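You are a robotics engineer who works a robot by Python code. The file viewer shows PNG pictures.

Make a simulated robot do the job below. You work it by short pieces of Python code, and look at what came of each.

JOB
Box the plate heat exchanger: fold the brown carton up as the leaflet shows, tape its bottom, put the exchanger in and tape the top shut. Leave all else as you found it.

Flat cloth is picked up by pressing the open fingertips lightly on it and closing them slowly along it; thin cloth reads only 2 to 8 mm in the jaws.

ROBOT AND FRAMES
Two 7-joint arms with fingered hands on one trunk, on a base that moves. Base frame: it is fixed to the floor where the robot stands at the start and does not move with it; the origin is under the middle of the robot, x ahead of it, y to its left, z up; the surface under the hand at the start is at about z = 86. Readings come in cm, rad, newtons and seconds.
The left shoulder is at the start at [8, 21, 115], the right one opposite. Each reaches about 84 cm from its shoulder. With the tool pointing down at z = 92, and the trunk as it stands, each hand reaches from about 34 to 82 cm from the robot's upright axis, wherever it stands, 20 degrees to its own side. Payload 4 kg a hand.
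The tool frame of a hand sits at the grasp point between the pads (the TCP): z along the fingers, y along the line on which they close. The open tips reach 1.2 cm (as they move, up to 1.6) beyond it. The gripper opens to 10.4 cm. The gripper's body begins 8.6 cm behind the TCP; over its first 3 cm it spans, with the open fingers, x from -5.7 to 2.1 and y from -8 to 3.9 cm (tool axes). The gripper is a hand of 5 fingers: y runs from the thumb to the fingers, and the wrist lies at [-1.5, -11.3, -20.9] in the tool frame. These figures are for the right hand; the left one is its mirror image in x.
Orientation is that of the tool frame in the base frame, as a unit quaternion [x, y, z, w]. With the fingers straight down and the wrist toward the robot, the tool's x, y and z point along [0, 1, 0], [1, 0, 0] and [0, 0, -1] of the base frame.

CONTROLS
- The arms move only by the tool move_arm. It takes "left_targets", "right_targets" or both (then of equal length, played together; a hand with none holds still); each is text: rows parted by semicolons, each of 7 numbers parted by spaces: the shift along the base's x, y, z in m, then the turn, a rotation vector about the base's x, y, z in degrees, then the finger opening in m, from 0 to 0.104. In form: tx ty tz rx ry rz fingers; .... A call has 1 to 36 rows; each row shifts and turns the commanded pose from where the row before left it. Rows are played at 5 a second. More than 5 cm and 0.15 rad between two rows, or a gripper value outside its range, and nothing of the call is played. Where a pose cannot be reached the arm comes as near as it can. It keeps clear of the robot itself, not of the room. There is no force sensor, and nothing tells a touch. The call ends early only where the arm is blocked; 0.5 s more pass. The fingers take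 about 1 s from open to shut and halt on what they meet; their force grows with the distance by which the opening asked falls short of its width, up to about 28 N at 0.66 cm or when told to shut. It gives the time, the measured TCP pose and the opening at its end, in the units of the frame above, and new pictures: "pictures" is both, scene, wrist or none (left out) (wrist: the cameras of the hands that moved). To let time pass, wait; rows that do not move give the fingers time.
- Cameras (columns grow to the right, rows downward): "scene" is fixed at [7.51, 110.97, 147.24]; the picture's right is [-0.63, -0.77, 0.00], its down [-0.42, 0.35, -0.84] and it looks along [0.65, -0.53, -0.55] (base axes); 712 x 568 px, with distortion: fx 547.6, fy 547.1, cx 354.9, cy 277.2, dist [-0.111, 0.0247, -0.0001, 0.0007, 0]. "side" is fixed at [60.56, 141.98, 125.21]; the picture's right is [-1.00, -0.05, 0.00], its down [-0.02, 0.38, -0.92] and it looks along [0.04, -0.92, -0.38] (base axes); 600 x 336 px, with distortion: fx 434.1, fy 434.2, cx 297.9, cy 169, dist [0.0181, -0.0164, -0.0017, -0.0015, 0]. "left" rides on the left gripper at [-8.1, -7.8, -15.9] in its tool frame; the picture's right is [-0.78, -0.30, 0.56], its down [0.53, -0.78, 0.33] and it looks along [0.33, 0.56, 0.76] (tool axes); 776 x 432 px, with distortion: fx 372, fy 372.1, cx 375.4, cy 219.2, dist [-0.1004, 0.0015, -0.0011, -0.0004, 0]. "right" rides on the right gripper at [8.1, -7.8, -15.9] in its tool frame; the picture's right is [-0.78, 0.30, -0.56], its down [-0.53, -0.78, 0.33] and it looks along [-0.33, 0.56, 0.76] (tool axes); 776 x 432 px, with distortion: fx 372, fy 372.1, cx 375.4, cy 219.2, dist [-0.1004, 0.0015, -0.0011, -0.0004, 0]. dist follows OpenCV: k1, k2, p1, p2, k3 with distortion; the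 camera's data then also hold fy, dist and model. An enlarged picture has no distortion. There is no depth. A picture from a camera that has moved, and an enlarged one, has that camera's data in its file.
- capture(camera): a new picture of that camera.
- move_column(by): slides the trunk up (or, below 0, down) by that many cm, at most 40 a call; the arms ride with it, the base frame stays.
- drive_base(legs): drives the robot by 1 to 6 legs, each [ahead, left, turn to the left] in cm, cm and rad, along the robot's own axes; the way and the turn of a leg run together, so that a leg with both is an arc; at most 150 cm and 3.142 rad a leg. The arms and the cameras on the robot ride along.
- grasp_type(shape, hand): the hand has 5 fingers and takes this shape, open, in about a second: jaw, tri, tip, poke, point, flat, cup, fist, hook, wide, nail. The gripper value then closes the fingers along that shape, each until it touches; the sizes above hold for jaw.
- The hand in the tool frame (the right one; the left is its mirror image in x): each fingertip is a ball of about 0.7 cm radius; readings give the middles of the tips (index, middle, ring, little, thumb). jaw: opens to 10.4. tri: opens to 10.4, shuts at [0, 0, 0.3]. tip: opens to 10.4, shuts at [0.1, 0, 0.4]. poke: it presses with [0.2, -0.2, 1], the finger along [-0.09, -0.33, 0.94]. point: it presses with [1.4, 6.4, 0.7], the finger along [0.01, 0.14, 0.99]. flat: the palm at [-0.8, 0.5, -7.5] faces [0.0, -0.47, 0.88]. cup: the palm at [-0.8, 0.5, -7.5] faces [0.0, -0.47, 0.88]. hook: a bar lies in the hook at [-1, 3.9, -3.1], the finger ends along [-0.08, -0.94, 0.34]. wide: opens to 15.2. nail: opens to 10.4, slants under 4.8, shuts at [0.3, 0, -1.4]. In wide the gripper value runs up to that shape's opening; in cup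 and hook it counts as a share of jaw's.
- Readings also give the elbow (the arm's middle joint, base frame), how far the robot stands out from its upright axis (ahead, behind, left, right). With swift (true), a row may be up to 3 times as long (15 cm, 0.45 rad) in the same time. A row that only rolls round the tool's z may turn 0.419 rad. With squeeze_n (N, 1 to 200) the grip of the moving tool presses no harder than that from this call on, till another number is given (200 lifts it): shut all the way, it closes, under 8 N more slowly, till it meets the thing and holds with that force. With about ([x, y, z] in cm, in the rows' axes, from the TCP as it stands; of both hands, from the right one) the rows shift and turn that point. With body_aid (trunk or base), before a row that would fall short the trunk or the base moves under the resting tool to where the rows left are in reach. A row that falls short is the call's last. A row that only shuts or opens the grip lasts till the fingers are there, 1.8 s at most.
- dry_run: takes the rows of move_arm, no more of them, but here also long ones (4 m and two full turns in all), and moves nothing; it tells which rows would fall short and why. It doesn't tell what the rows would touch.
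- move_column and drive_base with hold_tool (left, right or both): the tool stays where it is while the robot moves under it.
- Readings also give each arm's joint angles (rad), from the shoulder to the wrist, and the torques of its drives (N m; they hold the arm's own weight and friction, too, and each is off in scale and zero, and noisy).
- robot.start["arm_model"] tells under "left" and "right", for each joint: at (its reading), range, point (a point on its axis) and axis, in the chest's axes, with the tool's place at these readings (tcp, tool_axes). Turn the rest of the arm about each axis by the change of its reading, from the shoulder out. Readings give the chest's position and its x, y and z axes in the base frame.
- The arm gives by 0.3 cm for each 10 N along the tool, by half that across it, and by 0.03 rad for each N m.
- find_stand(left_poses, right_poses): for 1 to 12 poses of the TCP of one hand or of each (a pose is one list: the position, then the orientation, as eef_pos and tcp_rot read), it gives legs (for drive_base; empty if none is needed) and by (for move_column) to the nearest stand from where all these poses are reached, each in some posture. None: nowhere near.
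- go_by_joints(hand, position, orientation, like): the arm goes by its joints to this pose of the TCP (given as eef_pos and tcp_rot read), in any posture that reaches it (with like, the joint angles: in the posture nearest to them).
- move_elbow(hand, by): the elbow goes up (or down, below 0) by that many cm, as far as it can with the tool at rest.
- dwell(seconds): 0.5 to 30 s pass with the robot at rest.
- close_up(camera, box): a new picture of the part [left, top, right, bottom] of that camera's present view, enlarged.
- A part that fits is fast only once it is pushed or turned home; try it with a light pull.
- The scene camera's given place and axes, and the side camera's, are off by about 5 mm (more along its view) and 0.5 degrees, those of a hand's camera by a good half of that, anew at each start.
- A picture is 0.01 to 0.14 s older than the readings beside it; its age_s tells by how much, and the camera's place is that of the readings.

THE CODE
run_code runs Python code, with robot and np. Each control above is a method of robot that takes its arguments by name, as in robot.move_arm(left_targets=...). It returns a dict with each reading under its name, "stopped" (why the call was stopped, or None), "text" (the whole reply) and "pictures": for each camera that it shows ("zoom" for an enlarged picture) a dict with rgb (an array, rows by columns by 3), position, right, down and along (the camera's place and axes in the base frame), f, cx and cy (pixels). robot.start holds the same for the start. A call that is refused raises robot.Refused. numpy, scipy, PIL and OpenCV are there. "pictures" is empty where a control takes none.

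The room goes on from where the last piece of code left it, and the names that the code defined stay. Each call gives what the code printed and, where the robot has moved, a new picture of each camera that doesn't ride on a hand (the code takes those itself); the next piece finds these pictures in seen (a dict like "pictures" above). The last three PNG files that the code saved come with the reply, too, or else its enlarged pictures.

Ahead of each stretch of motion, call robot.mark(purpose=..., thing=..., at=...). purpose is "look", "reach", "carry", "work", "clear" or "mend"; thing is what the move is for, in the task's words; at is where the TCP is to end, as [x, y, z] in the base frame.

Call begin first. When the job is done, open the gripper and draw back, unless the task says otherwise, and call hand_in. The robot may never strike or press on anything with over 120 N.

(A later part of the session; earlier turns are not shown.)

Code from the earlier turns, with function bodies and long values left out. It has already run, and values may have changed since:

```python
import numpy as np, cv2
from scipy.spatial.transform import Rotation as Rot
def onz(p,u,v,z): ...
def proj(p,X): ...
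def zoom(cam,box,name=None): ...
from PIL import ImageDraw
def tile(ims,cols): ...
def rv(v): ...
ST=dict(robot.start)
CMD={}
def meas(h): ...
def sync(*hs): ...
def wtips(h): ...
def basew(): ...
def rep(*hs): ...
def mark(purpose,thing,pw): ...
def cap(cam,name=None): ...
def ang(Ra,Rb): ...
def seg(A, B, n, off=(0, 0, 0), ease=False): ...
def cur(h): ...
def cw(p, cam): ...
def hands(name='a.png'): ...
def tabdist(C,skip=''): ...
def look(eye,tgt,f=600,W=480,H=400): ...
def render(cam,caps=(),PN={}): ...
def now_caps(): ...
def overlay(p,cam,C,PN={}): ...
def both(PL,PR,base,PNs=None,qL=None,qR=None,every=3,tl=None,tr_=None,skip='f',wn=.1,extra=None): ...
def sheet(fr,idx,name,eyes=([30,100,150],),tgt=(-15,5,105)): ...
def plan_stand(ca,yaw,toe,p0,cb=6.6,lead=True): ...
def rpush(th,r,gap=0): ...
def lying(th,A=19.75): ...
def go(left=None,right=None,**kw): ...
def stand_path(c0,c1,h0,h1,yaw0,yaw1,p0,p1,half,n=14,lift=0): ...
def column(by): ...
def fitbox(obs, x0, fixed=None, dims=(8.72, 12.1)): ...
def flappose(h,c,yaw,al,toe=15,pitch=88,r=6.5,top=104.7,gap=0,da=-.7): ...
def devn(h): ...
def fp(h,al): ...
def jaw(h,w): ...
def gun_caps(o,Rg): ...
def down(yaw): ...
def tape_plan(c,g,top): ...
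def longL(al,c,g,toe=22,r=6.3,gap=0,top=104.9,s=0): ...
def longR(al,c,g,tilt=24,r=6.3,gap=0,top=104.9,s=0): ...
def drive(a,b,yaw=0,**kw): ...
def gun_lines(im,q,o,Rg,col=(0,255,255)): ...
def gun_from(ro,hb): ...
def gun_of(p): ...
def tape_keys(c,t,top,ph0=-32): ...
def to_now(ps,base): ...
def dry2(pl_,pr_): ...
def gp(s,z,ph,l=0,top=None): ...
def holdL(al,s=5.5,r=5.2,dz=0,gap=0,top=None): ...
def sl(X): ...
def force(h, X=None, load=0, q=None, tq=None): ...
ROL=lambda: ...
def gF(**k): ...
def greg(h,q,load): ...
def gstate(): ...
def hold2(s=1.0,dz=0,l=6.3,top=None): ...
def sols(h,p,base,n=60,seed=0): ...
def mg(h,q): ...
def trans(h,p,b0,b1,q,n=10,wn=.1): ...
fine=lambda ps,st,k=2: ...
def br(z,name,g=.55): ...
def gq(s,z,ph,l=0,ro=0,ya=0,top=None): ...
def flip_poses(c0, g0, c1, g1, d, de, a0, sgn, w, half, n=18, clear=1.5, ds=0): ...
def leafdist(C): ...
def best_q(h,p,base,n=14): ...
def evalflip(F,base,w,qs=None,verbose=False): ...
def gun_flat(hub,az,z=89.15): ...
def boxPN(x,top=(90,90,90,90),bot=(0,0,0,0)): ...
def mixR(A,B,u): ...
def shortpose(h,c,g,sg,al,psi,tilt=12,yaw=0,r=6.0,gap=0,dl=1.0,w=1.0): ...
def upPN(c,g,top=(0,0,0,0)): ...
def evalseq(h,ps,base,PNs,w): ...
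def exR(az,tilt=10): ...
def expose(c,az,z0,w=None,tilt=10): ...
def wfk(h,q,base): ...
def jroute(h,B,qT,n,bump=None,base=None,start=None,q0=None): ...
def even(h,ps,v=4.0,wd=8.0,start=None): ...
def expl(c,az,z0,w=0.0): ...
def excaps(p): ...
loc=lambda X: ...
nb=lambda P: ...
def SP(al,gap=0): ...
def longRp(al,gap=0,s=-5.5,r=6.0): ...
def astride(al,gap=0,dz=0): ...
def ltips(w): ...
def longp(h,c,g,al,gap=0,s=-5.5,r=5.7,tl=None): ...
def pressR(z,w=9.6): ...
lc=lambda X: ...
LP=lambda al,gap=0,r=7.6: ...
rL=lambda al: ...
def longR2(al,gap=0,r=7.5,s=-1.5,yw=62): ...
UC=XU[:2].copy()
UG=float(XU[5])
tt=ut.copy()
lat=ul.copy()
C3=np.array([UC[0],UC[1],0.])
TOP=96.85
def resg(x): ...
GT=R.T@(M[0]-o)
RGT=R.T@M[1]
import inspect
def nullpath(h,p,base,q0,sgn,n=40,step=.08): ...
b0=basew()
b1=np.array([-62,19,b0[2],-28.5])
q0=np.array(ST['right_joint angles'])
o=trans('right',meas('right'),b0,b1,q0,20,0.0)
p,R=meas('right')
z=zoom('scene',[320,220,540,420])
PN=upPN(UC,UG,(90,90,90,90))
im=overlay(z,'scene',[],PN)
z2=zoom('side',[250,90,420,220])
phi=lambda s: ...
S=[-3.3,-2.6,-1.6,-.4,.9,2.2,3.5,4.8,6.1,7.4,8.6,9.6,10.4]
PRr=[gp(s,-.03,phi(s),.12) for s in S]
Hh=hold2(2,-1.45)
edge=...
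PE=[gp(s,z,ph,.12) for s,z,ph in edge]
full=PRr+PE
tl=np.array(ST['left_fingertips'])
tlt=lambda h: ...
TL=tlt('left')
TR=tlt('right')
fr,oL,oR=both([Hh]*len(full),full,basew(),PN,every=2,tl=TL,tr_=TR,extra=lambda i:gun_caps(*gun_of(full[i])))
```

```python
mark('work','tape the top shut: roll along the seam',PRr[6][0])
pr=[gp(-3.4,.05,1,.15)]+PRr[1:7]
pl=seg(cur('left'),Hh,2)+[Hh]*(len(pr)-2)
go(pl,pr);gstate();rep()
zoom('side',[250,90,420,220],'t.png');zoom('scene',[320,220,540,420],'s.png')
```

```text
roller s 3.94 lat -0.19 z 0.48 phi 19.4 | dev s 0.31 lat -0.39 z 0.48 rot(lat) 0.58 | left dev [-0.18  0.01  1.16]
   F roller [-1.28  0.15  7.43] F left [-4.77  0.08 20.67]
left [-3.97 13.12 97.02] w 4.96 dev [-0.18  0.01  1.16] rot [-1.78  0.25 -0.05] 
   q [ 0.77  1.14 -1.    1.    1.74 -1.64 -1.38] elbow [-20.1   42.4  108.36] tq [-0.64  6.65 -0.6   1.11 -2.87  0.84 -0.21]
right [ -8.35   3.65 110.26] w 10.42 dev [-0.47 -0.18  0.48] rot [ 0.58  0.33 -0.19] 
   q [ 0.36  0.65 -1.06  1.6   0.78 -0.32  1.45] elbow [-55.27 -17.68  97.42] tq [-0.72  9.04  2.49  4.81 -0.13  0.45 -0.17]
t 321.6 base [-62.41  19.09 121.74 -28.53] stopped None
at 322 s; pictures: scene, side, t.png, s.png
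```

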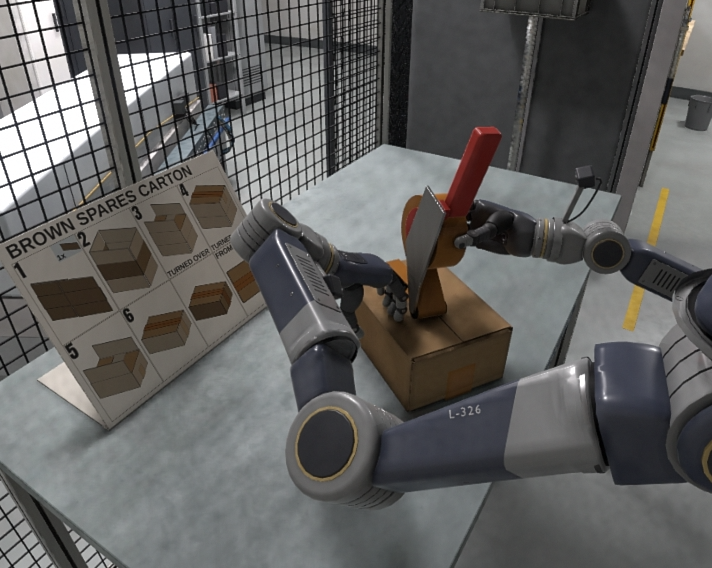

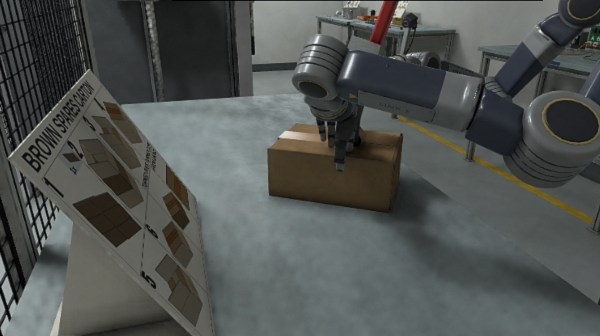

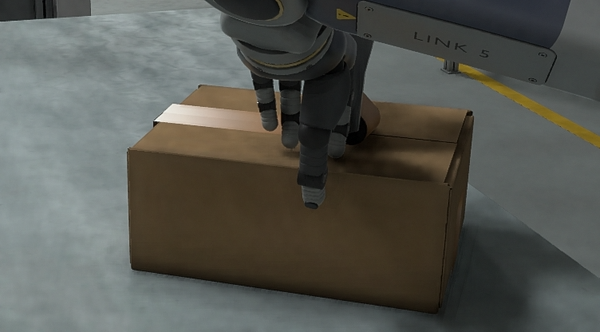

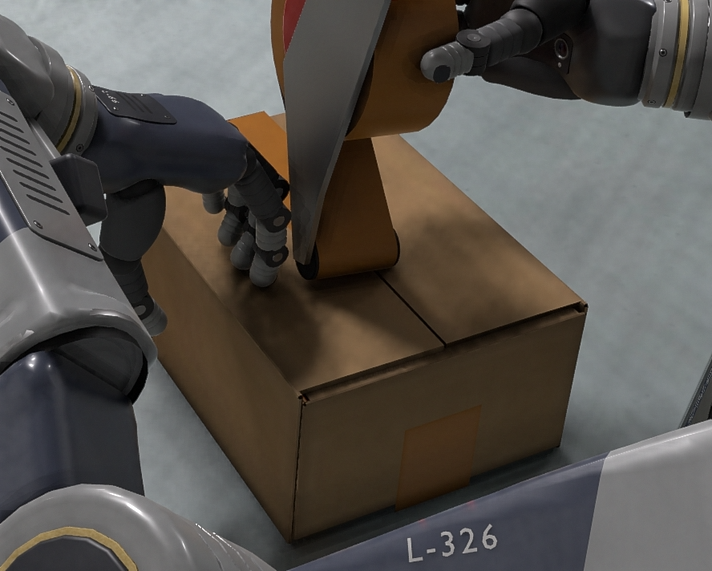

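```python
z=zoom('scene',[385,265,495,345]);q=cw(z,'scene');o,Rg=gun_of(meas('right'))
im=br(z,'s0.png',.6).copy();gun_lines(im,q,o,Rg);d=ImageDraw.Draw(im)
for l,c in((0,(255,0,0)),(2.4,(0,255,0)),(-2.4,(0,255,0))): d.line([tuple(x) for x in proj(q,[C3+tt*s+lat*l+[0,0,TOP-.3] for s in(-12,12)])],fill=c)
im.save('s.png');print(z['rgb'].shape)
z2=zoom('side',[270,115,390,165]);br(z2,'t.png',.7)
```

```text
(571, 712, 3)
at 322 s; pictures: s0.png, s.png, t.png
```

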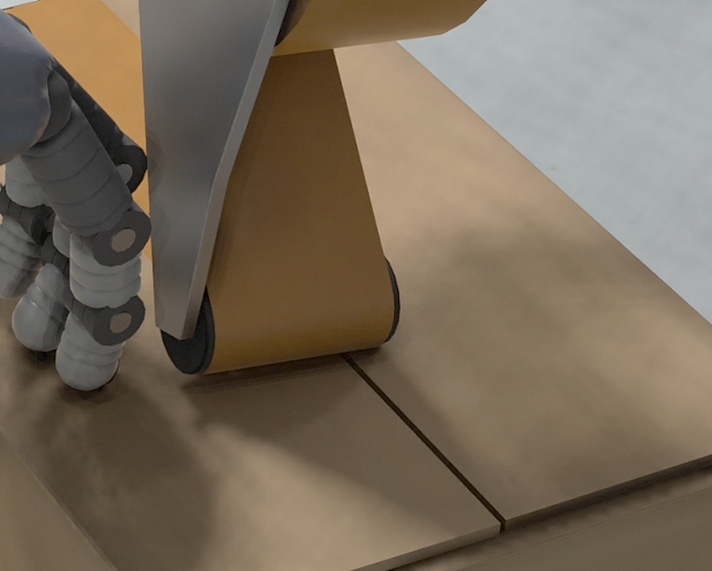

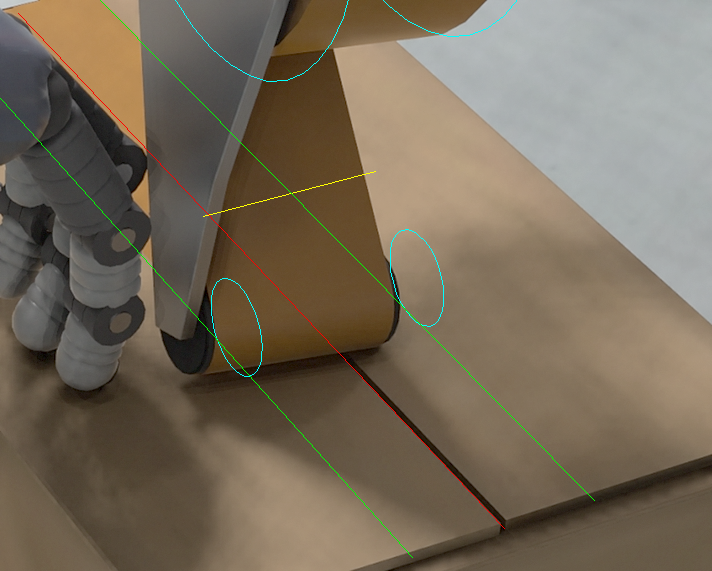

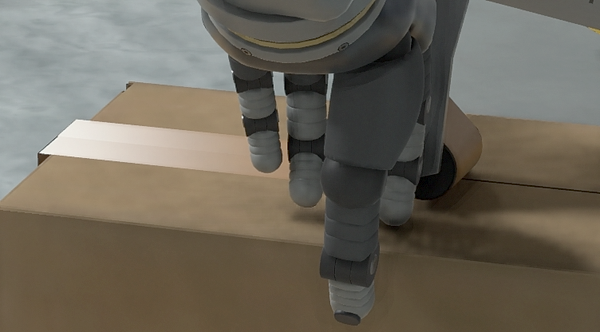

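```python
zs=zoom('scene',[370,115,530,330]);qs=cw(zs,'scene');im=br(zs,None,.6).copy();gun_lines(im,qs,o,Rg);im.save('s.png');print(zs['rgb'].shape)
zd=zoom('side',[300,0,440,150]);qd=cw(zd,'side');im=br(zd,None,.6).copy();gun_lines(im,qd,o,Rg);im.save('t.png');print(zd['rgb'].shape)
a=cap('left');b=cap('right');ia=br(a,None,.6).copy();ib=br(b,None,.6).copy()
gun_lines(ia,cw(a,'left'),o,Rg);gun_lines(ib,cw(b,'right'),o,Rg);tile([ia,ib],1).save('a.png')
print(GT,RGT, np.array(ST['right_fingertips']))
```

```text
(571, 712, 3)
(332, 600, 3)
[-11.52   6.23   0.68] [[-0.93  0.37 -0.03]
 [ 0.37  0.93  0.02]
 [ 0.03  0.01 -1.  ]] [[ 0.71  6.09  0.02]
 [-1.    6.21  0.44]
 [-2.69  6.07  0.03]
 [-4.27  5.77 -2.  ]
 [ 0.02 -5.4   0.33]]
at 322 s; pictures: s.png, t.png, a.png
```

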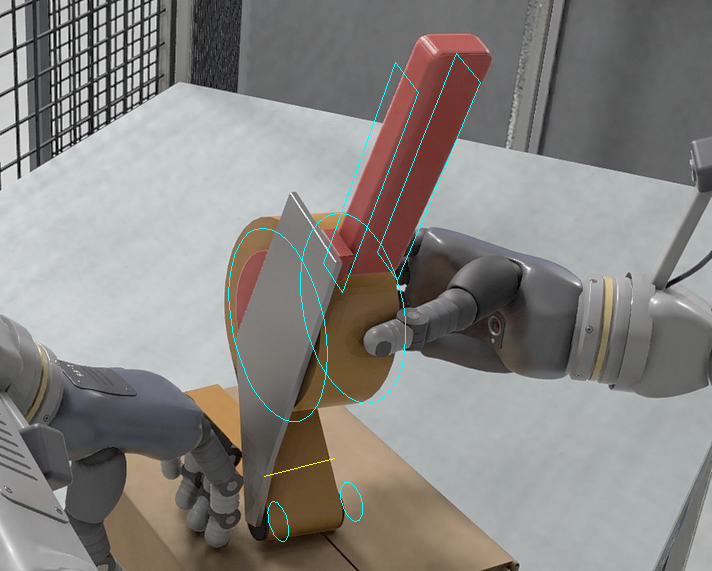

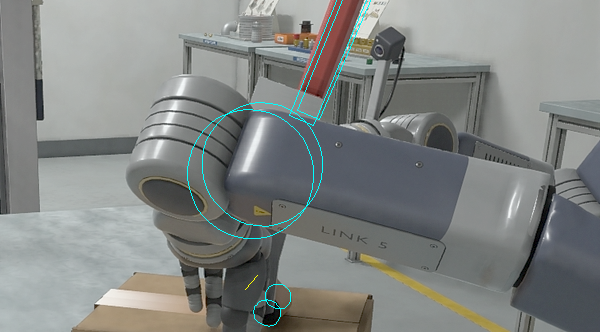

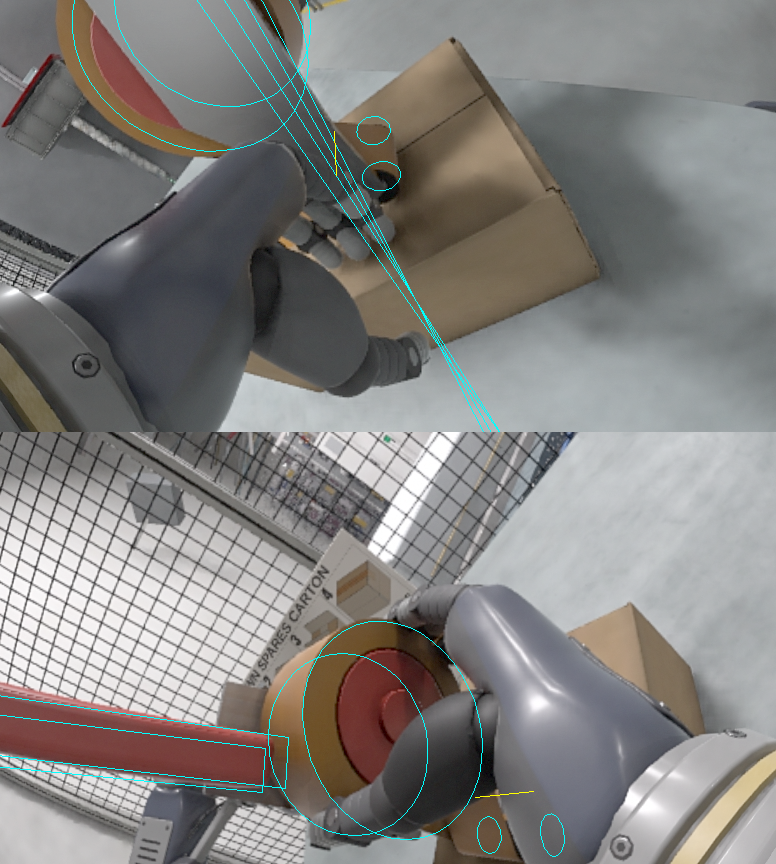

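```python
def grid(im,st=50):
    im=im.copy();d=ImageDraw.Draw(im)
    for x in range(0,im.width,st):
        for y in range(0,im.height,st): d.ellipse([x-1,y-1,x+1,y+1],fill=(0,255,0))
    return im
zA=zoom('scene',[400,120,540,232]);zB=zoom('right',[200,150,520,420]);zC=zoom('left',[290,90,440,220])
for zz,n in((zA,'s.png'),(zB,'t.png'),(zC,'a.png')): grid(br(zz,None,.6)).save(n);print(zz['rgb'].shape)
```

```text
(571, 712, 3)
(436, 776, 3)
(436, 776, 3)
at 322 s; pictures: s.png, t.png, a.png
```

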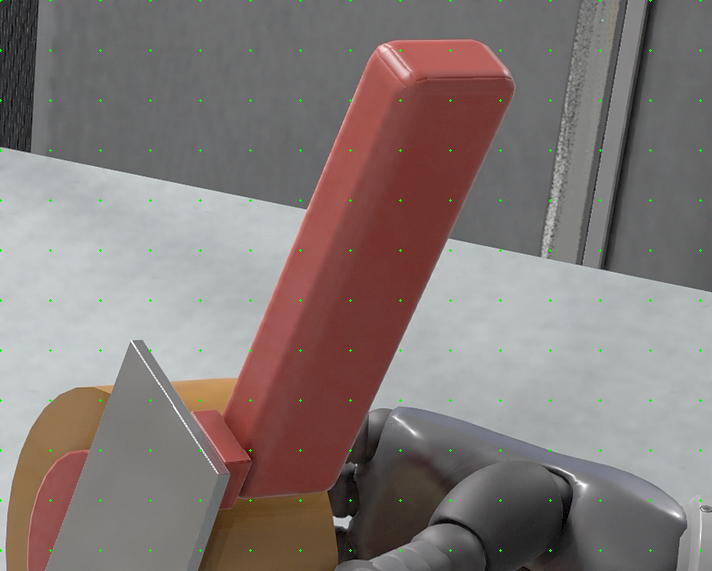

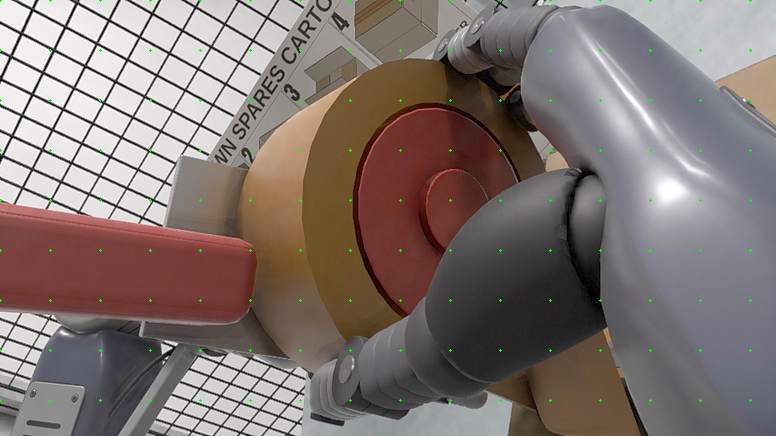

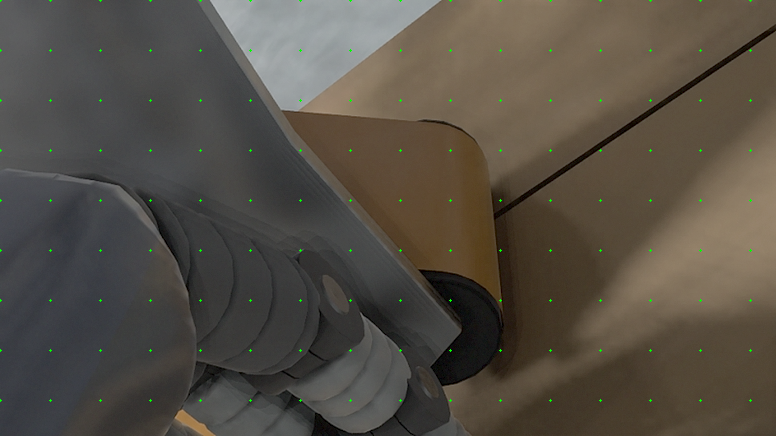

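```python
from scipy.optimize import least_squares
from scipy.spatial import ConvexHull
qA=cw(zA,'scene');qB=cw(zB,'right');qC=cw(zC,'left');qZ=cw(z,'scene')
an=np.linspace(0,2*np.pi,181)
circ=lambda c,r,Z:np.c_[c[0]+r*np.cos(an),c[1]+r*np.sin(an),0*an+Z]
def dcurve(P,pts):
    P=np.array(P);pts=np.array(pts,float);out=[]
    for x in pts:
        a=P[:-1];b=P[1:];e=b-a;t=np.clip(((x-a)*e).sum(1)/((e*e).sum(1)+1e-9),0,1);c=a+e*t[:,None];dd=np.linalg.norm(x-c,axis=1);k=dd.argmin()
        out.append(dd[k]*np.sign(e[k,0]*(x-c[k])[1]-e[k,1]*(x-c[k])[0]))
    return np.array(out)
def dhull(P,pts):
    H=ConvexHull(P);return (np.array(pts,float)@H.equations[:,:2].T+H.equations[:,2]).max(1)
sph=np.array([[np.cos(a)*np.cos(b),np.sin(a)*np.cos(b),np.sin(b)] for a in np.linspace(0,6.28,13) for b in np.linspace(-1.57,1.57,7)])
def HB(hy=1.1,hz=1.7,r=.45,cy=3.8): return np.vstack([np.array([x,cy+sy*(hy-r),sz*(hz-r)])+r*sph for x in(-16.2-r,-28.8+r) for sy in(-1,1) for sz in(-1,1)])
OBS=[(qA,'hull','h',[(365,77),(307,208),(238,378),(511,100),(449,238),(369,410),(430,40)]),
 (qA,'circ',((-10.57,5.98),5.5,-2.4),[(80,388),(40,420),(14,480),(7,540)]),
 (qB,'hull','h',[(2,203),(120,220),(225,237),(2,309),(120,318),(215,324)]),
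 (qB,'circ',((-10.57,5.98),5.5,2.4),[(410,58),(372,68),(335,101),(308,158),(303,215),(315,277),(342,330)]),
 (qB,'circ',((-10.57,5.98),5.5,-2.4),[(250,167),(238,215)]),
 (qZ,'circ',((0,0),1.22,-2.4),[(208,295),(214,335),(208,370)]),
 (qZ,'circ',((0,0),1.22,2.4),[(385,265),(392,305),(387,340)]),
 (qZ,'hull','r',[(230,370),(300,359),(365,349)]),
 (qC,'circ',((0,0),1.22,-2.4),[(430,270),(470,279),(497,305)]),
 (qC,'circ',((0,0),1.22,2.4),[(430,122),(462,131),(482,150)]),
 (qC,'hull','r',[(490,185),(495,230),(499,280)])]
RH=np.vstack([circ((0,0),1.22,-2.4),circ((0,0),1.22,2.4)])
hub=o+Rg@np.array([-10.57,5.98,0])
def gpose_(x):
    D=Rot.from_rotvec(np.radians(x[3]*tt+x[4]*lat+x[5]*np.array([0,0,1.]))).as_matrix();return hub+D@(o-hub)+x[0]*tt+x[1]*lat+[0,0,x[2]],D@Rg
def res(x,split=False):
    o_,R_=gpose_(x);out=[]
    for q,kind,g,pts in OBS:
        X=(HB(x[6],x[7]) if g=='h' else RH) if kind=='hull' else circ(*g)
        Wd=o_+X@R_.T;P=proj(q,Wd);sc=np.mean((Wd-q['position'])@q['along'])/q['f']
        out.append((dhull(P,pts) if kind=='hull' else dcurve(P,pts))*sc)
    if split: return out
    return np.r_[np.concatenate(out),(x[6]-1.1)*.5,(x[7]-1.7)*.5]
s_=least_squares(res,[0,0,0,3,0,0,1.1,1.7],diff_step=1e-3);print(s_.x.round(2))
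for r_ in res(s_.x,True): print(r_.round(2))
o2,Rg2=gpose_(s_.x);print('roller',sl(o2),'axis',Rg2[:,2]@tt,Rg2[:,2]@lat,Rg2[2,2],'old',sl(o),Rg[:,2]@tt,Rg[:,2]@lat,Rg[2,2])
print('seam scene',[sl(onz(qZ,*u,TOP-.35)) for u in((346,356),(502,521))],'left',[sl(onz(qC,*u,TOP-.35)) for u in((497,216),(774,30))])
q2=cw(z2,'side');print('tape edges',[sl(onz(q2,*u,TOP-.25)).round(2) for u in((76,120),(160,126),(243,134),(40,153),(150,163),(285,177))],'seam',[sl(onz(q2,*u,TOP-.25)).round(2) for u in((465,180),(598,191))])
```

```text
[-0.15 -0.08  0.17 -3.29  1.08 -0.48  1.08  1.72]
[-0.01 -0.03  0.    0.3  -0.05 -0.1   0.75]
[-0.06 -0.03 -0.14 -0.2 ]
[-0.13 -0.18 -0.27 -0.04  0.07  0.12]
[-0.13 -0.1  -0.11 -0.06 -0.05 -0.04 -0.07]
[0.17 0.09]
[ 0.32  0.34 -0.2 ]
[ 0.45  0.4  -0.26]
[-0.04  0.06  0.16]
[0.44 0.46 0.09]
[ 0.39  0.21 -0.06]
[ 0.09  0.04 -0.05]
roller [4.01 0.43 0.72] axis 0.012372242952386245 -0.997938587558498 -0.0629722404403503 old [ 3.94 -0.19  0.48] 0.0033740886438977675 -0.9999780057363122 -0.005709953541942073
seam scene [array([ 5.03, -0.13, -0.35]), array([11.71, -0.13, -0.35])] left [array([ 4.99,  0.07, -0.35]), array([11.19,  0.07, -0.35])]
tape edges [array([-12.26,  -2.08,  -0.25]), array([-8.55, -2.43, -0.25]), array([-4.87, -2.49, -0.25]), array([-12.14,   2.61,  -0.25]), array([-7.43,  2.39, -0.25]), array([-1.76,  2.33, -0.25])] seam [array([ 5.15,  0.41, -0.25]), array([10.37,  0.05, -0.25])]
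at 322 s; pictures: none, as the robot has not moved
```

```python
def HB(hy=1.1,hz=1.7,r=.45,cy=3.8,L=28.8): return np.vstack([np.array([x,cy+sy*(hy-r),sz*(hz-r)])+r*sph for x in(-16.2-r,-L+r) for sy in(-1,1) for sz in(-1,1)])
def res(x,split=False,OB=None):
    o_,R_=gpose_(x);out=[]
    for q,kind,g,pts in (OB or OBS):
        X=(HB(x[6],x[7],L=x[8],cy=x[9]) if g=='h' else RH) if kind=='hull' else circ(*g)
        Wd=o_+X@R_.T;P=proj(q,Wd);sc=np.mean((Wd-q['position'])@q['along'])/q['f']
        out.append((dhull(P,pts) if kind=='hull' else dcurve(P,pts))*sc)
    if split: return out
    return np.r_[np.concatenate(out),(x[6]-1.1)*.5,(x[7]-1.7)*.5,(x[8]-29)*.1,(x[9]-3.8)*.3]
s_=least_squares(res,[-.1,.1,.1,-3,1,.1,1.1,1.7,29,3.8],method='lm');print(s_.x.round(2))
for r_ in res(s_.x,True): print(r_.round(2))
o2,Rg2=gpose_(s_.x);print('roller',sl(o2),'axis',Rg2[:,2]@tt,Rg2[:,2]@lat,Rg2[2,2],'phi',np.degrees(np.arctan2(-Rg2[:,0]@tt,-Rg2[2,0])))
ims=[]
for zz,q in((z,qZ),(zs,qs)):
    ims.append(gun_lines(br(zz,None,.6).copy(),q,o2,Rg2))
tile(ims,2).save('s.png')
tile([gun_lines(br(zB,None,.6).copy(),qB,o2,Rg2),gun_lines(br(zC,None,.6).copy(),qC,o2,Rg2)],1).save('t.png')
```

```text
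[-0.26  0.19  0.15 -5.35  1.8  -2.2   1.07  1.62 29.7   3.51]
[-0.04  0.05  0.02 -0.04  0.   -0.    0.01]
[ 0.05  0.1   0.01 -0.  ]
[ 0.03 -0.   -0.07 -0.04  0.03  0.06]
[-0.07  0.    0.01  0.04  0.01 -0.05 -0.13]
[0.11 0.07]
[-0.03  0.03 -0.02]
[-0.02  0.05 -0.03]
[0.01 0.02 0.04]
[-0.01  0.04  0.05]
[-0.03  0.    0.01]
[-0.01  0.   -0.02]
roller [4.03 1.2  0.76] axis 0.04333758741055864 -0.9942202195778963 -0.09822427653035652 phi 17.780306291369698
at 322 s; pictures: s.png, t.png
```

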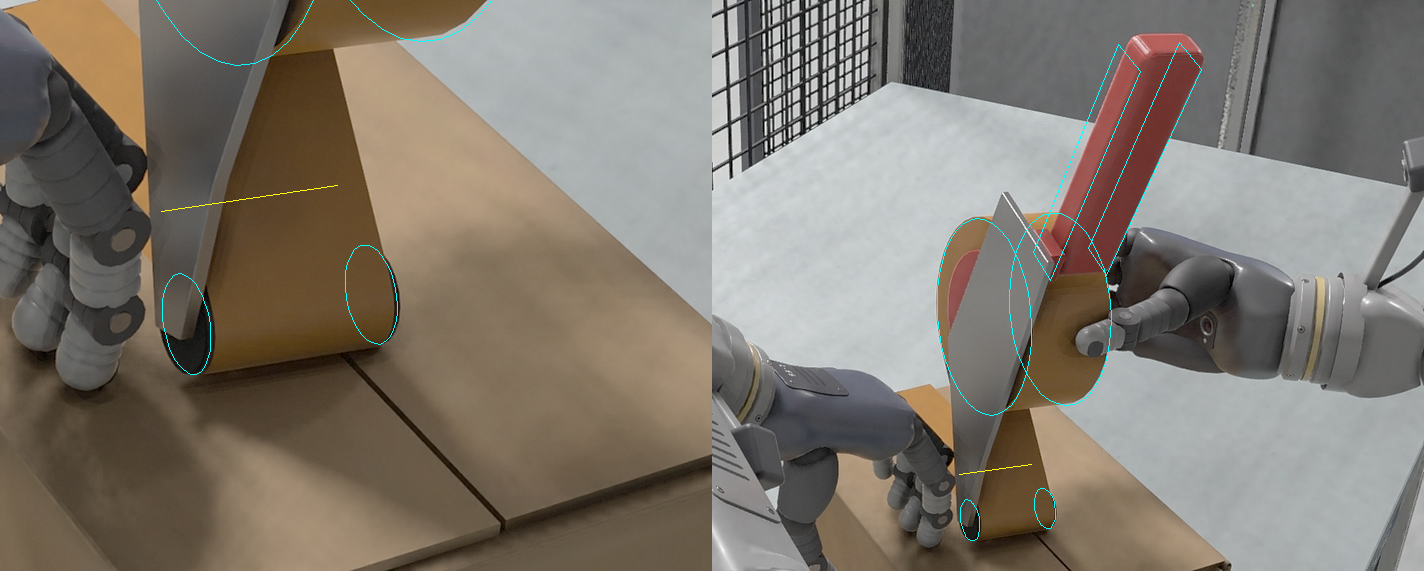

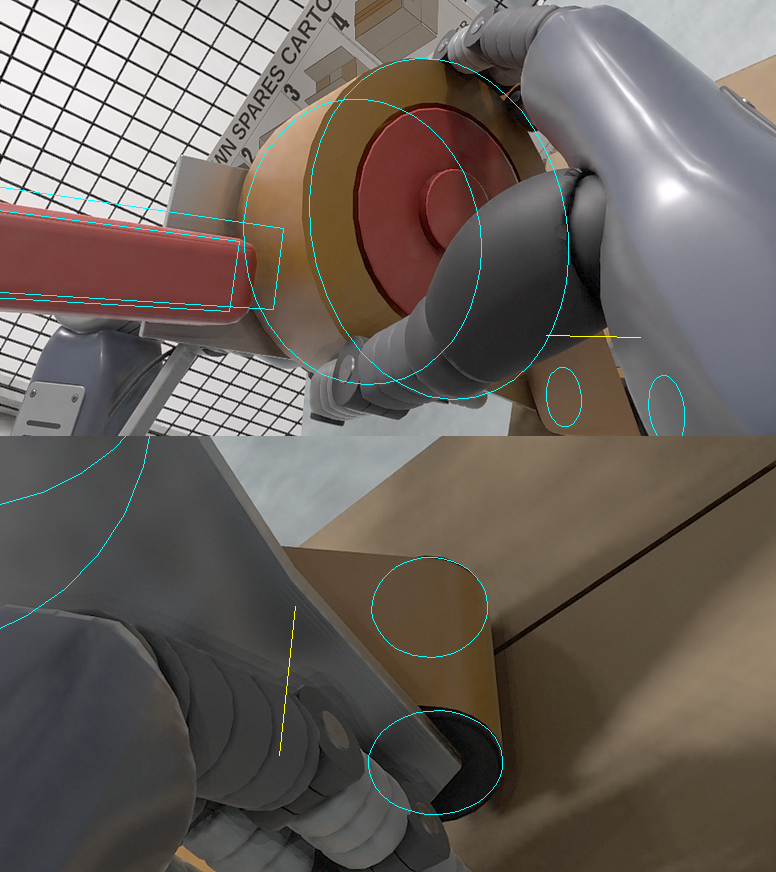

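```python
GT_old,RGT_old=GT.copy(),RGT.copy()
pm,Rm=meas('right');GT=Rg2.T@(pm-o2);RGT=Rg2.T@Rm;print(GT,RGT.round(3))
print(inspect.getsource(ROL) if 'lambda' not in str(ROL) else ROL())
CMD['right']=(CMD['right'][0]+tt*.26-lat*.21+[0,0,.24],CMD['right'][1]);gstate()
P1=[gq(3.9,.02,19.5,1.38,0,2),gq(4.9,-.03,22,1.3,0,7),gq(6.1,-.03,25,1.14,0,9),gq(7.3,-.03,28,.95,0,9)]
P2=[gq(8.5,-.03,31,.76,0,9),gq(9.6,-.03,34,.6,0,7),gq(10.4,-.03,36,.52,0,3)]
full=P1+P2;HL=meas('left')+(5,)
def plate(o,Rg): return [(o+Rg@np.array(a,float),o+Rg@np.array(b,float),.25,'P') for a,b in(([0,0,-2.9],[-17,2.3,-2.9]),([0,.8,-2.9],[-11,7.5,-2.9]),([-11,7.5,-2.9],[-17,6,-2.9]))]
fr,oL,oR=both([HL]*len(full),full,basew(),PN,every=1,tl=TL,tr_=TR,extra=lambda i:gun_caps(*gun_of(full[i]))+plate(*gun_of(full[i])))
print([np.linalg.norm(P1[0][0]-CMD['right'][0]),ang(P1[0][1],CMD['right'][1])])
```

```text
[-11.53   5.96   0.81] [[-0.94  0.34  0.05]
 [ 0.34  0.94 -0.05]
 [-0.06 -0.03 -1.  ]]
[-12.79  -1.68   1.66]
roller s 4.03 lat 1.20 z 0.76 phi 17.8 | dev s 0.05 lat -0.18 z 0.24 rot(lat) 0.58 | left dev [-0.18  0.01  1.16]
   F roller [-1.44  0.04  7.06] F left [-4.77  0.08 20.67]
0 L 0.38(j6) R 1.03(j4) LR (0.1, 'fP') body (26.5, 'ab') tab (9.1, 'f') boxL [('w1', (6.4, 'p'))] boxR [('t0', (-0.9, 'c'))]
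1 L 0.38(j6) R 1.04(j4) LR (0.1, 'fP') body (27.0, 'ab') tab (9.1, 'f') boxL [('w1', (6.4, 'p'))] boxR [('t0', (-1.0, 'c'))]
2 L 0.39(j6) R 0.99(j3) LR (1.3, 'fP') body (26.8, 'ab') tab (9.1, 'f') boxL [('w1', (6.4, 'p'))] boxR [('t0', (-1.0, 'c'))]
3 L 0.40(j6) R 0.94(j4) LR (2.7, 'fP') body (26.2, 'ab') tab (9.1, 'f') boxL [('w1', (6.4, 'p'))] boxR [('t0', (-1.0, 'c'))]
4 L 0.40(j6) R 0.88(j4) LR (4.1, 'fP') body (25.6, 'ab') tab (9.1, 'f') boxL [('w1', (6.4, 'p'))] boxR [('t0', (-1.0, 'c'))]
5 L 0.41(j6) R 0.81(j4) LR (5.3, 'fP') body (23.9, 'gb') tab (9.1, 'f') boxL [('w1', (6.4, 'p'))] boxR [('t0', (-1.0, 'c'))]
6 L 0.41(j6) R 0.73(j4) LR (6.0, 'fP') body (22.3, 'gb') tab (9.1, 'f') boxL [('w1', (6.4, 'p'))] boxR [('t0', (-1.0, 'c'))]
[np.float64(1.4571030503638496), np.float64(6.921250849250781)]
at 322 s; pictures: none, as the robot has not moved
```

```python
P1=[gq(4.6,.17,20,1.38,-4.2,1),gq(5.5,.06,22.5,1.33,-2.2,5.5),gq(6.5,-.03,25.5,1.2,0,9),gq(7.6,-.03,28.5,1.03,0,9)]
full=[cur('right')]+P1
fr,oL,oR=both([HL]*len(full),full,basew(),PN,every=1,tl=TL,tr_=TR,extra=lambda i:gun_caps(*gun_of(full[i]))+plate(*gun_of(full[i])))
mark('work','tape the top shut: roll along the seam',P1[-1][0])
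go(None,P1);gstate();rep('right')
o,Rg=gun_of(meas('right'))
z=zoom('scene',[385,265,495,345]);qZ=cw(z,'scene');gun_lines(br(z,None,.6).copy(),qZ,o,Rg).save('s.png')
zC=zoom('left',[290,70,480,220]);qC=cw(zC,'left');gun_lines(br(zC,None,.6).copy(),qC,o,Rg).save('a.png')
z2=zoom('side',[270,115,410,175]);q2=cw(z2,'side');gun_lines(br(z2,None,.7).copy(),q2,o,Rg).save('t.png')
```

```text
0 L 0.38(j6) R 0.99(j4) LR (0.5, 'fP') body (26.1, 'ab') tab (9.1, 'f') boxL [('w1', (6.4, 'p'))] boxR [('t0', (-0.6, 'c'))]
1 L 0.38(j6) R 1.00(j4) LR (0.4, 'fP') body (26.4, 'ab') tab (9.1, 'f') boxL [('w1', (6.4, 'p'))] boxR [('t0', (-0.9, 'c'))]
2 L 0.39(j6) R 1.00(j4) LR (0.6, 'fP') body (26.7, 'ab') tab (9.1, 'f') boxL [('w1', (6.4, 'p'))] boxR [('t0', (-0.9, 'c'))]
3 L 0.40(j6) R 0.99(j4) LR (1.6, 'fP') body (26.7, 'ab') tab (9.1, 'f') boxL [('w1', (6.4, 'p'))] boxR [('t0', (-1.0, 'c'))]
4 L 0.40(j6) R 0.93(j4) LR (2.9, 'fP') body (26.2, 'ab') tab (9.1, 'f') boxL [('w1', (6.4, 'p'))] boxR [('t0', (-1.0, 'c'))]
roller s 7.47 lat 1.07 z 0.51 phi 28.8 | dev s -0.00 lat -0.12 z 0.53 rot(lat) -0.57 | left dev [-0.06  0.28  1.06]
   F roller [-1.45  0.16 17.1 ] F left [-3.56  1.32 19.88]
right [-12.82   7.54 110.33] w 10.42 dev [-0.06 -0.1   0.53] rot [ 0.3  -0.85  0.  ] 
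   q [ 0.56  0.96 -1.52  1.65  1.2  -0.03  1.17] elbow [-54.95 -25.63 104.25] tq [-0.15  6.82 -0.65  0.23 -0.25 -1.87 -0.32]
t 323.0 base [-62.56  19.1  121.84 -28.53] stopped None
at 323 s; pictures: scene, side, s.png, a.png, t.png
```

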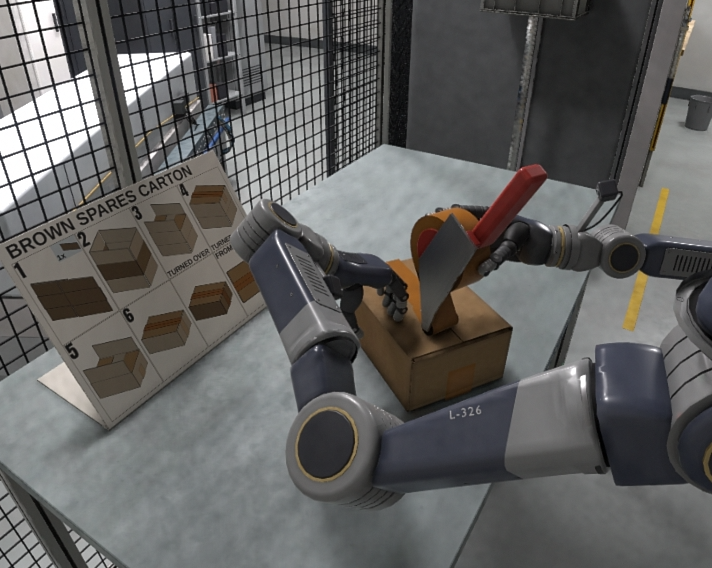

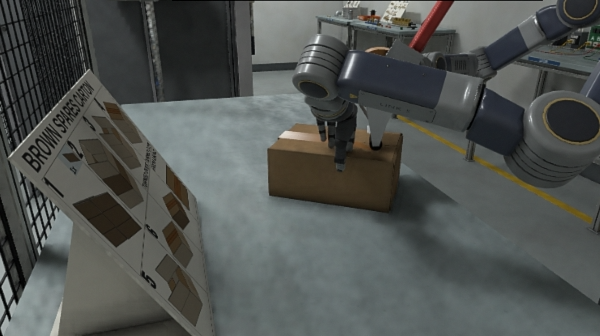

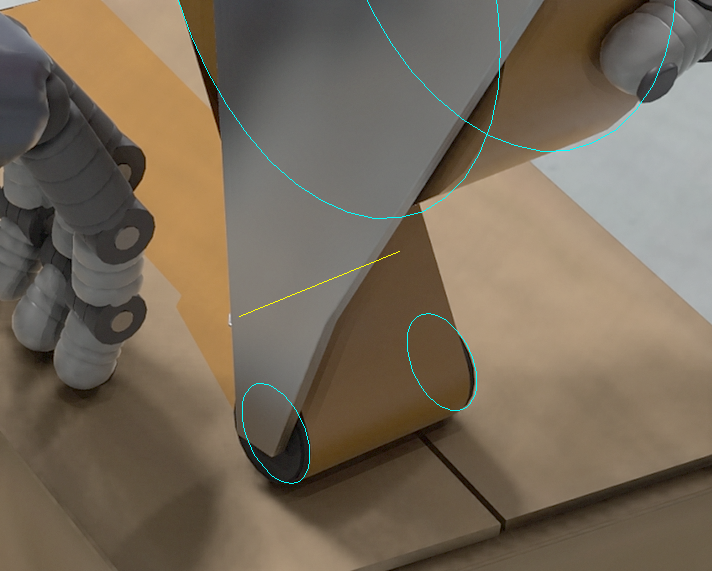

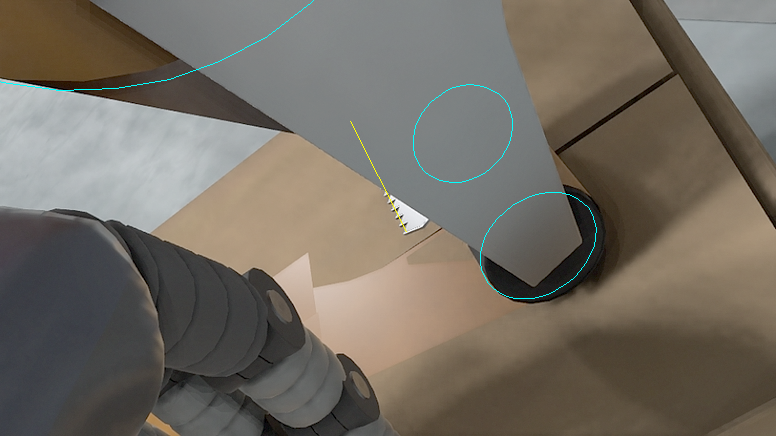

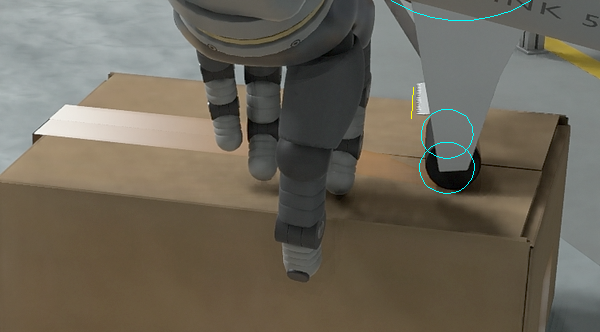

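```python
zC=zoom('left',[335,120,445,200]);qC=cw(zC,'left');grid(br(zC,None,.6)).save('a.png')
z2=zoom('side',[325,132,395,165]);q2=cw(z2,'side');grid(br(z2,None,.7)).save('t.png')
z=zoom('scene',[375,250,445,330]);qZ=cw(z,'scene');grid(br(z,None,.7)).save('s.png')
```

```text
at 323 s; pictures: a.png, t.png, s.png
```

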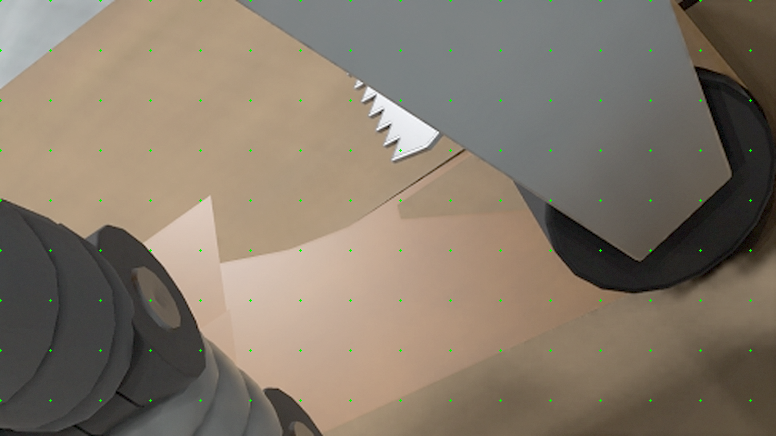

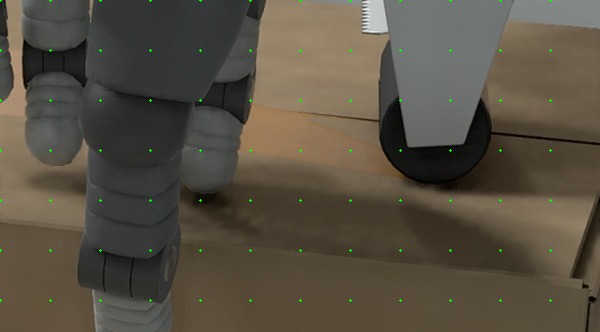

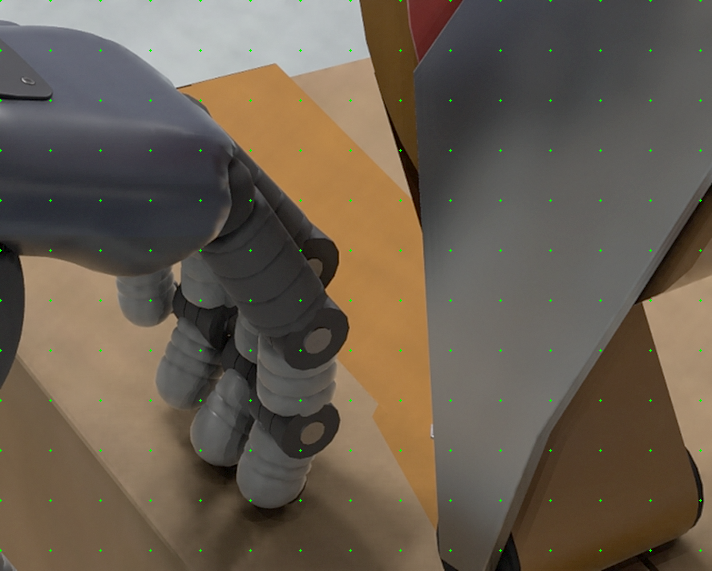

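```python
for zz in(-.25,-.5):
    print('z',zz)
    print(' left cam',[sl(onz(qC,*u,TOP+zz))[:2].round(2).tolist() for u in((210,196),(150,238),(220,262),(230,310),(235,358),(300,248),(365,215),(398,205),(400,218),(525,212),(325,432),(470,365),(615,298),(460,153))])
    print(' scene',[sl(onz(qZ,*u,TOP+zz))[:2].round(2).tolist() for u in((276,64),(408,193),(337,362),(378,404),(372,416),(436,524))])
    print(' side',[sl(onz(q2,*u,TOP+zz))[:2].round(2).tolist() for u in((255,103),(300,113),(312,122),(380,146),(245,163),(395,178),(378,120))])
print(sl(qC['position']))
```

```text
z -0.25
 left cam [[1.86, -2.27], [0.77, -2.27], [1.89, -0.84], [1.95, 0.17], [1.94, 1.08], [3.14, -0.09], [4.15, 0.1], [4.62, 0.32], [4.61, 0.56], [6.19, 1.79], [3.06, 3.2], [5.06, 3.55], [6.89, 3.87], [5.6, 0.14]]
 scene [[-12.29, -2.35], [-5.76, -2.45], [-0.38, 2.4], [1.39, 2.34], [1.72, 2.68], [5.63, 3.31]]
 side [[3.39, -0.09], [4.53, 0.28], [4.91, 0.82], [6.69, 1.97], [4.0, 4.07], [7.37, 3.98], [6.34, 0.2]]
z -0.5
 left cam [[1.7, -2.65], [0.59, -2.66], [1.72, -1.19], [1.79, -0.17], [1.77, 0.75], [2.99, -0.43], [4.02, -0.24], [4.5, -0.02], [4.49, 0.23], [6.09, 1.48], [2.91, 2.92], [4.95, 3.27], [6.81, 3.59], [5.49, -0.2]]
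 scene [[-12.65, -2.55], [-6.09, -2.65], [-0.68, 2.23], [1.09, 2.16], [1.43, 2.5], [5.36, 3.13]]
 side [[3.25, -0.81], [4.4, -0.44], [4.79, 0.11], [6.59, 1.27], [3.87, 3.38], [7.27, 3.29], [6.23, -0.52]]
[11.54 19.74 14.1 ]
at 323 s; pictures: none, as the robot has not moved
```

```python
P=[gq(7.45,1.0,28,.9,0,6),gq(7.3,1.7,27,.6,0,2)]
mark('mend','tape: lift the roller off the askew stretch',P[-1][0])
go(None,P);gstate()
o,Rg=gun_of(meas('right'))
zC=zoom('left',[320,95,460,200]);qC=cw(zC,'left');gun_lines(grid(br(zC,None,.6)),qC,o,Rg).save('a.png')
z2=zoom('side',[315,125,400,168]);q2=cw(z2,'side');grid(br(z2,None,.7)).save('t.png')
z=zoom('scene',[375,250,485,338]);qZ=cw(z,'scene');gun_lines(grid(br(z,None,.7)),qZ,o,Rg).save('s.png')
```

```text
roller s 7.17 lat 0.52 z 1.39 phi 26.5 | dev s -0.24 lat -0.09 z -0.31 rot(lat) 0.47 | left dev [-0.15  0.31  1.1 ]
   F roller [-0.63  0.53 -0.6 ] F left [-4.4   3.42 20.61]
at 325 s; pictures: scene, side, a.png, t.png, s.png
```

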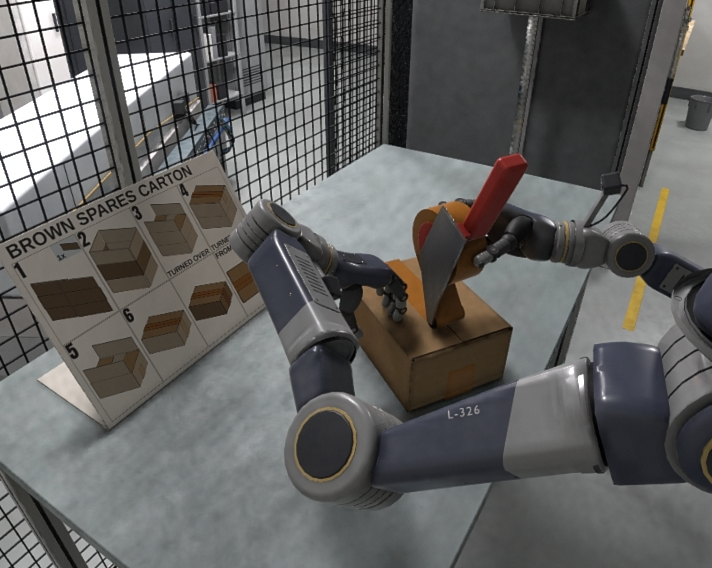

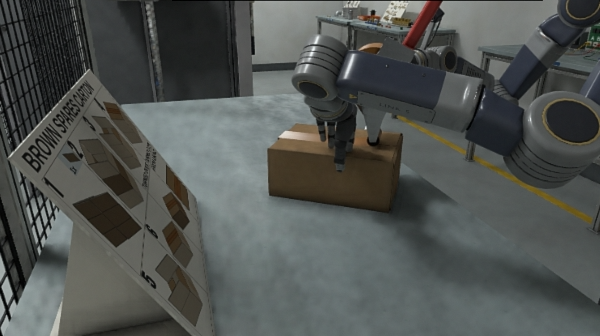

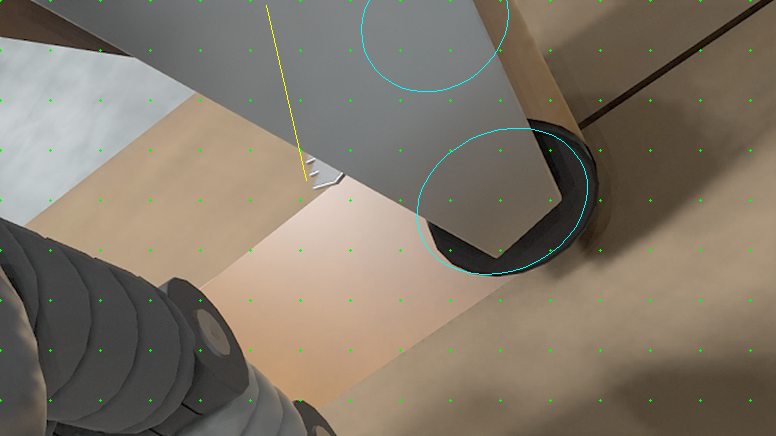

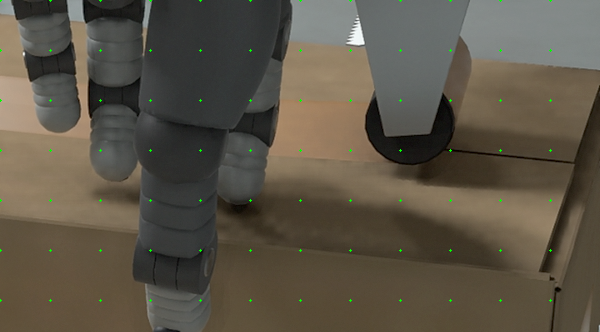

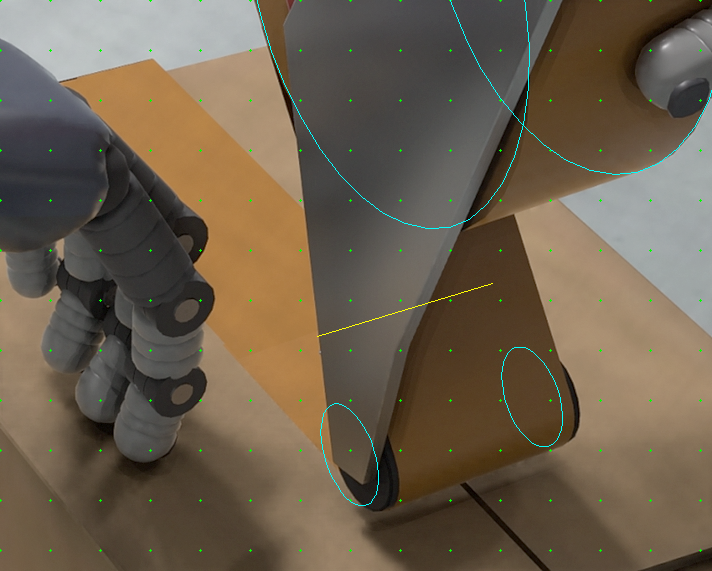

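```python
zA=zoom('scene',[430,145,560,249]);zB=zoom('right',[200,150,520,420]);qA=cw(zA,'scene');qB=cw(zB,'right')
grid(br(zA,None,.6)).save('s.png');gun_lines(grid(br(zB,None,.6)),qB,o,Rg).save('t.png')
z2b=zoom('side',[380,0,470,60]);q2b=cw(z2b,'side');gun_lines(grid(br(z2b,None,.7)),q2b,o,Rg).save('a.png')
```

```text
at 325 s; pictures: s.png, t.png, a.png
```

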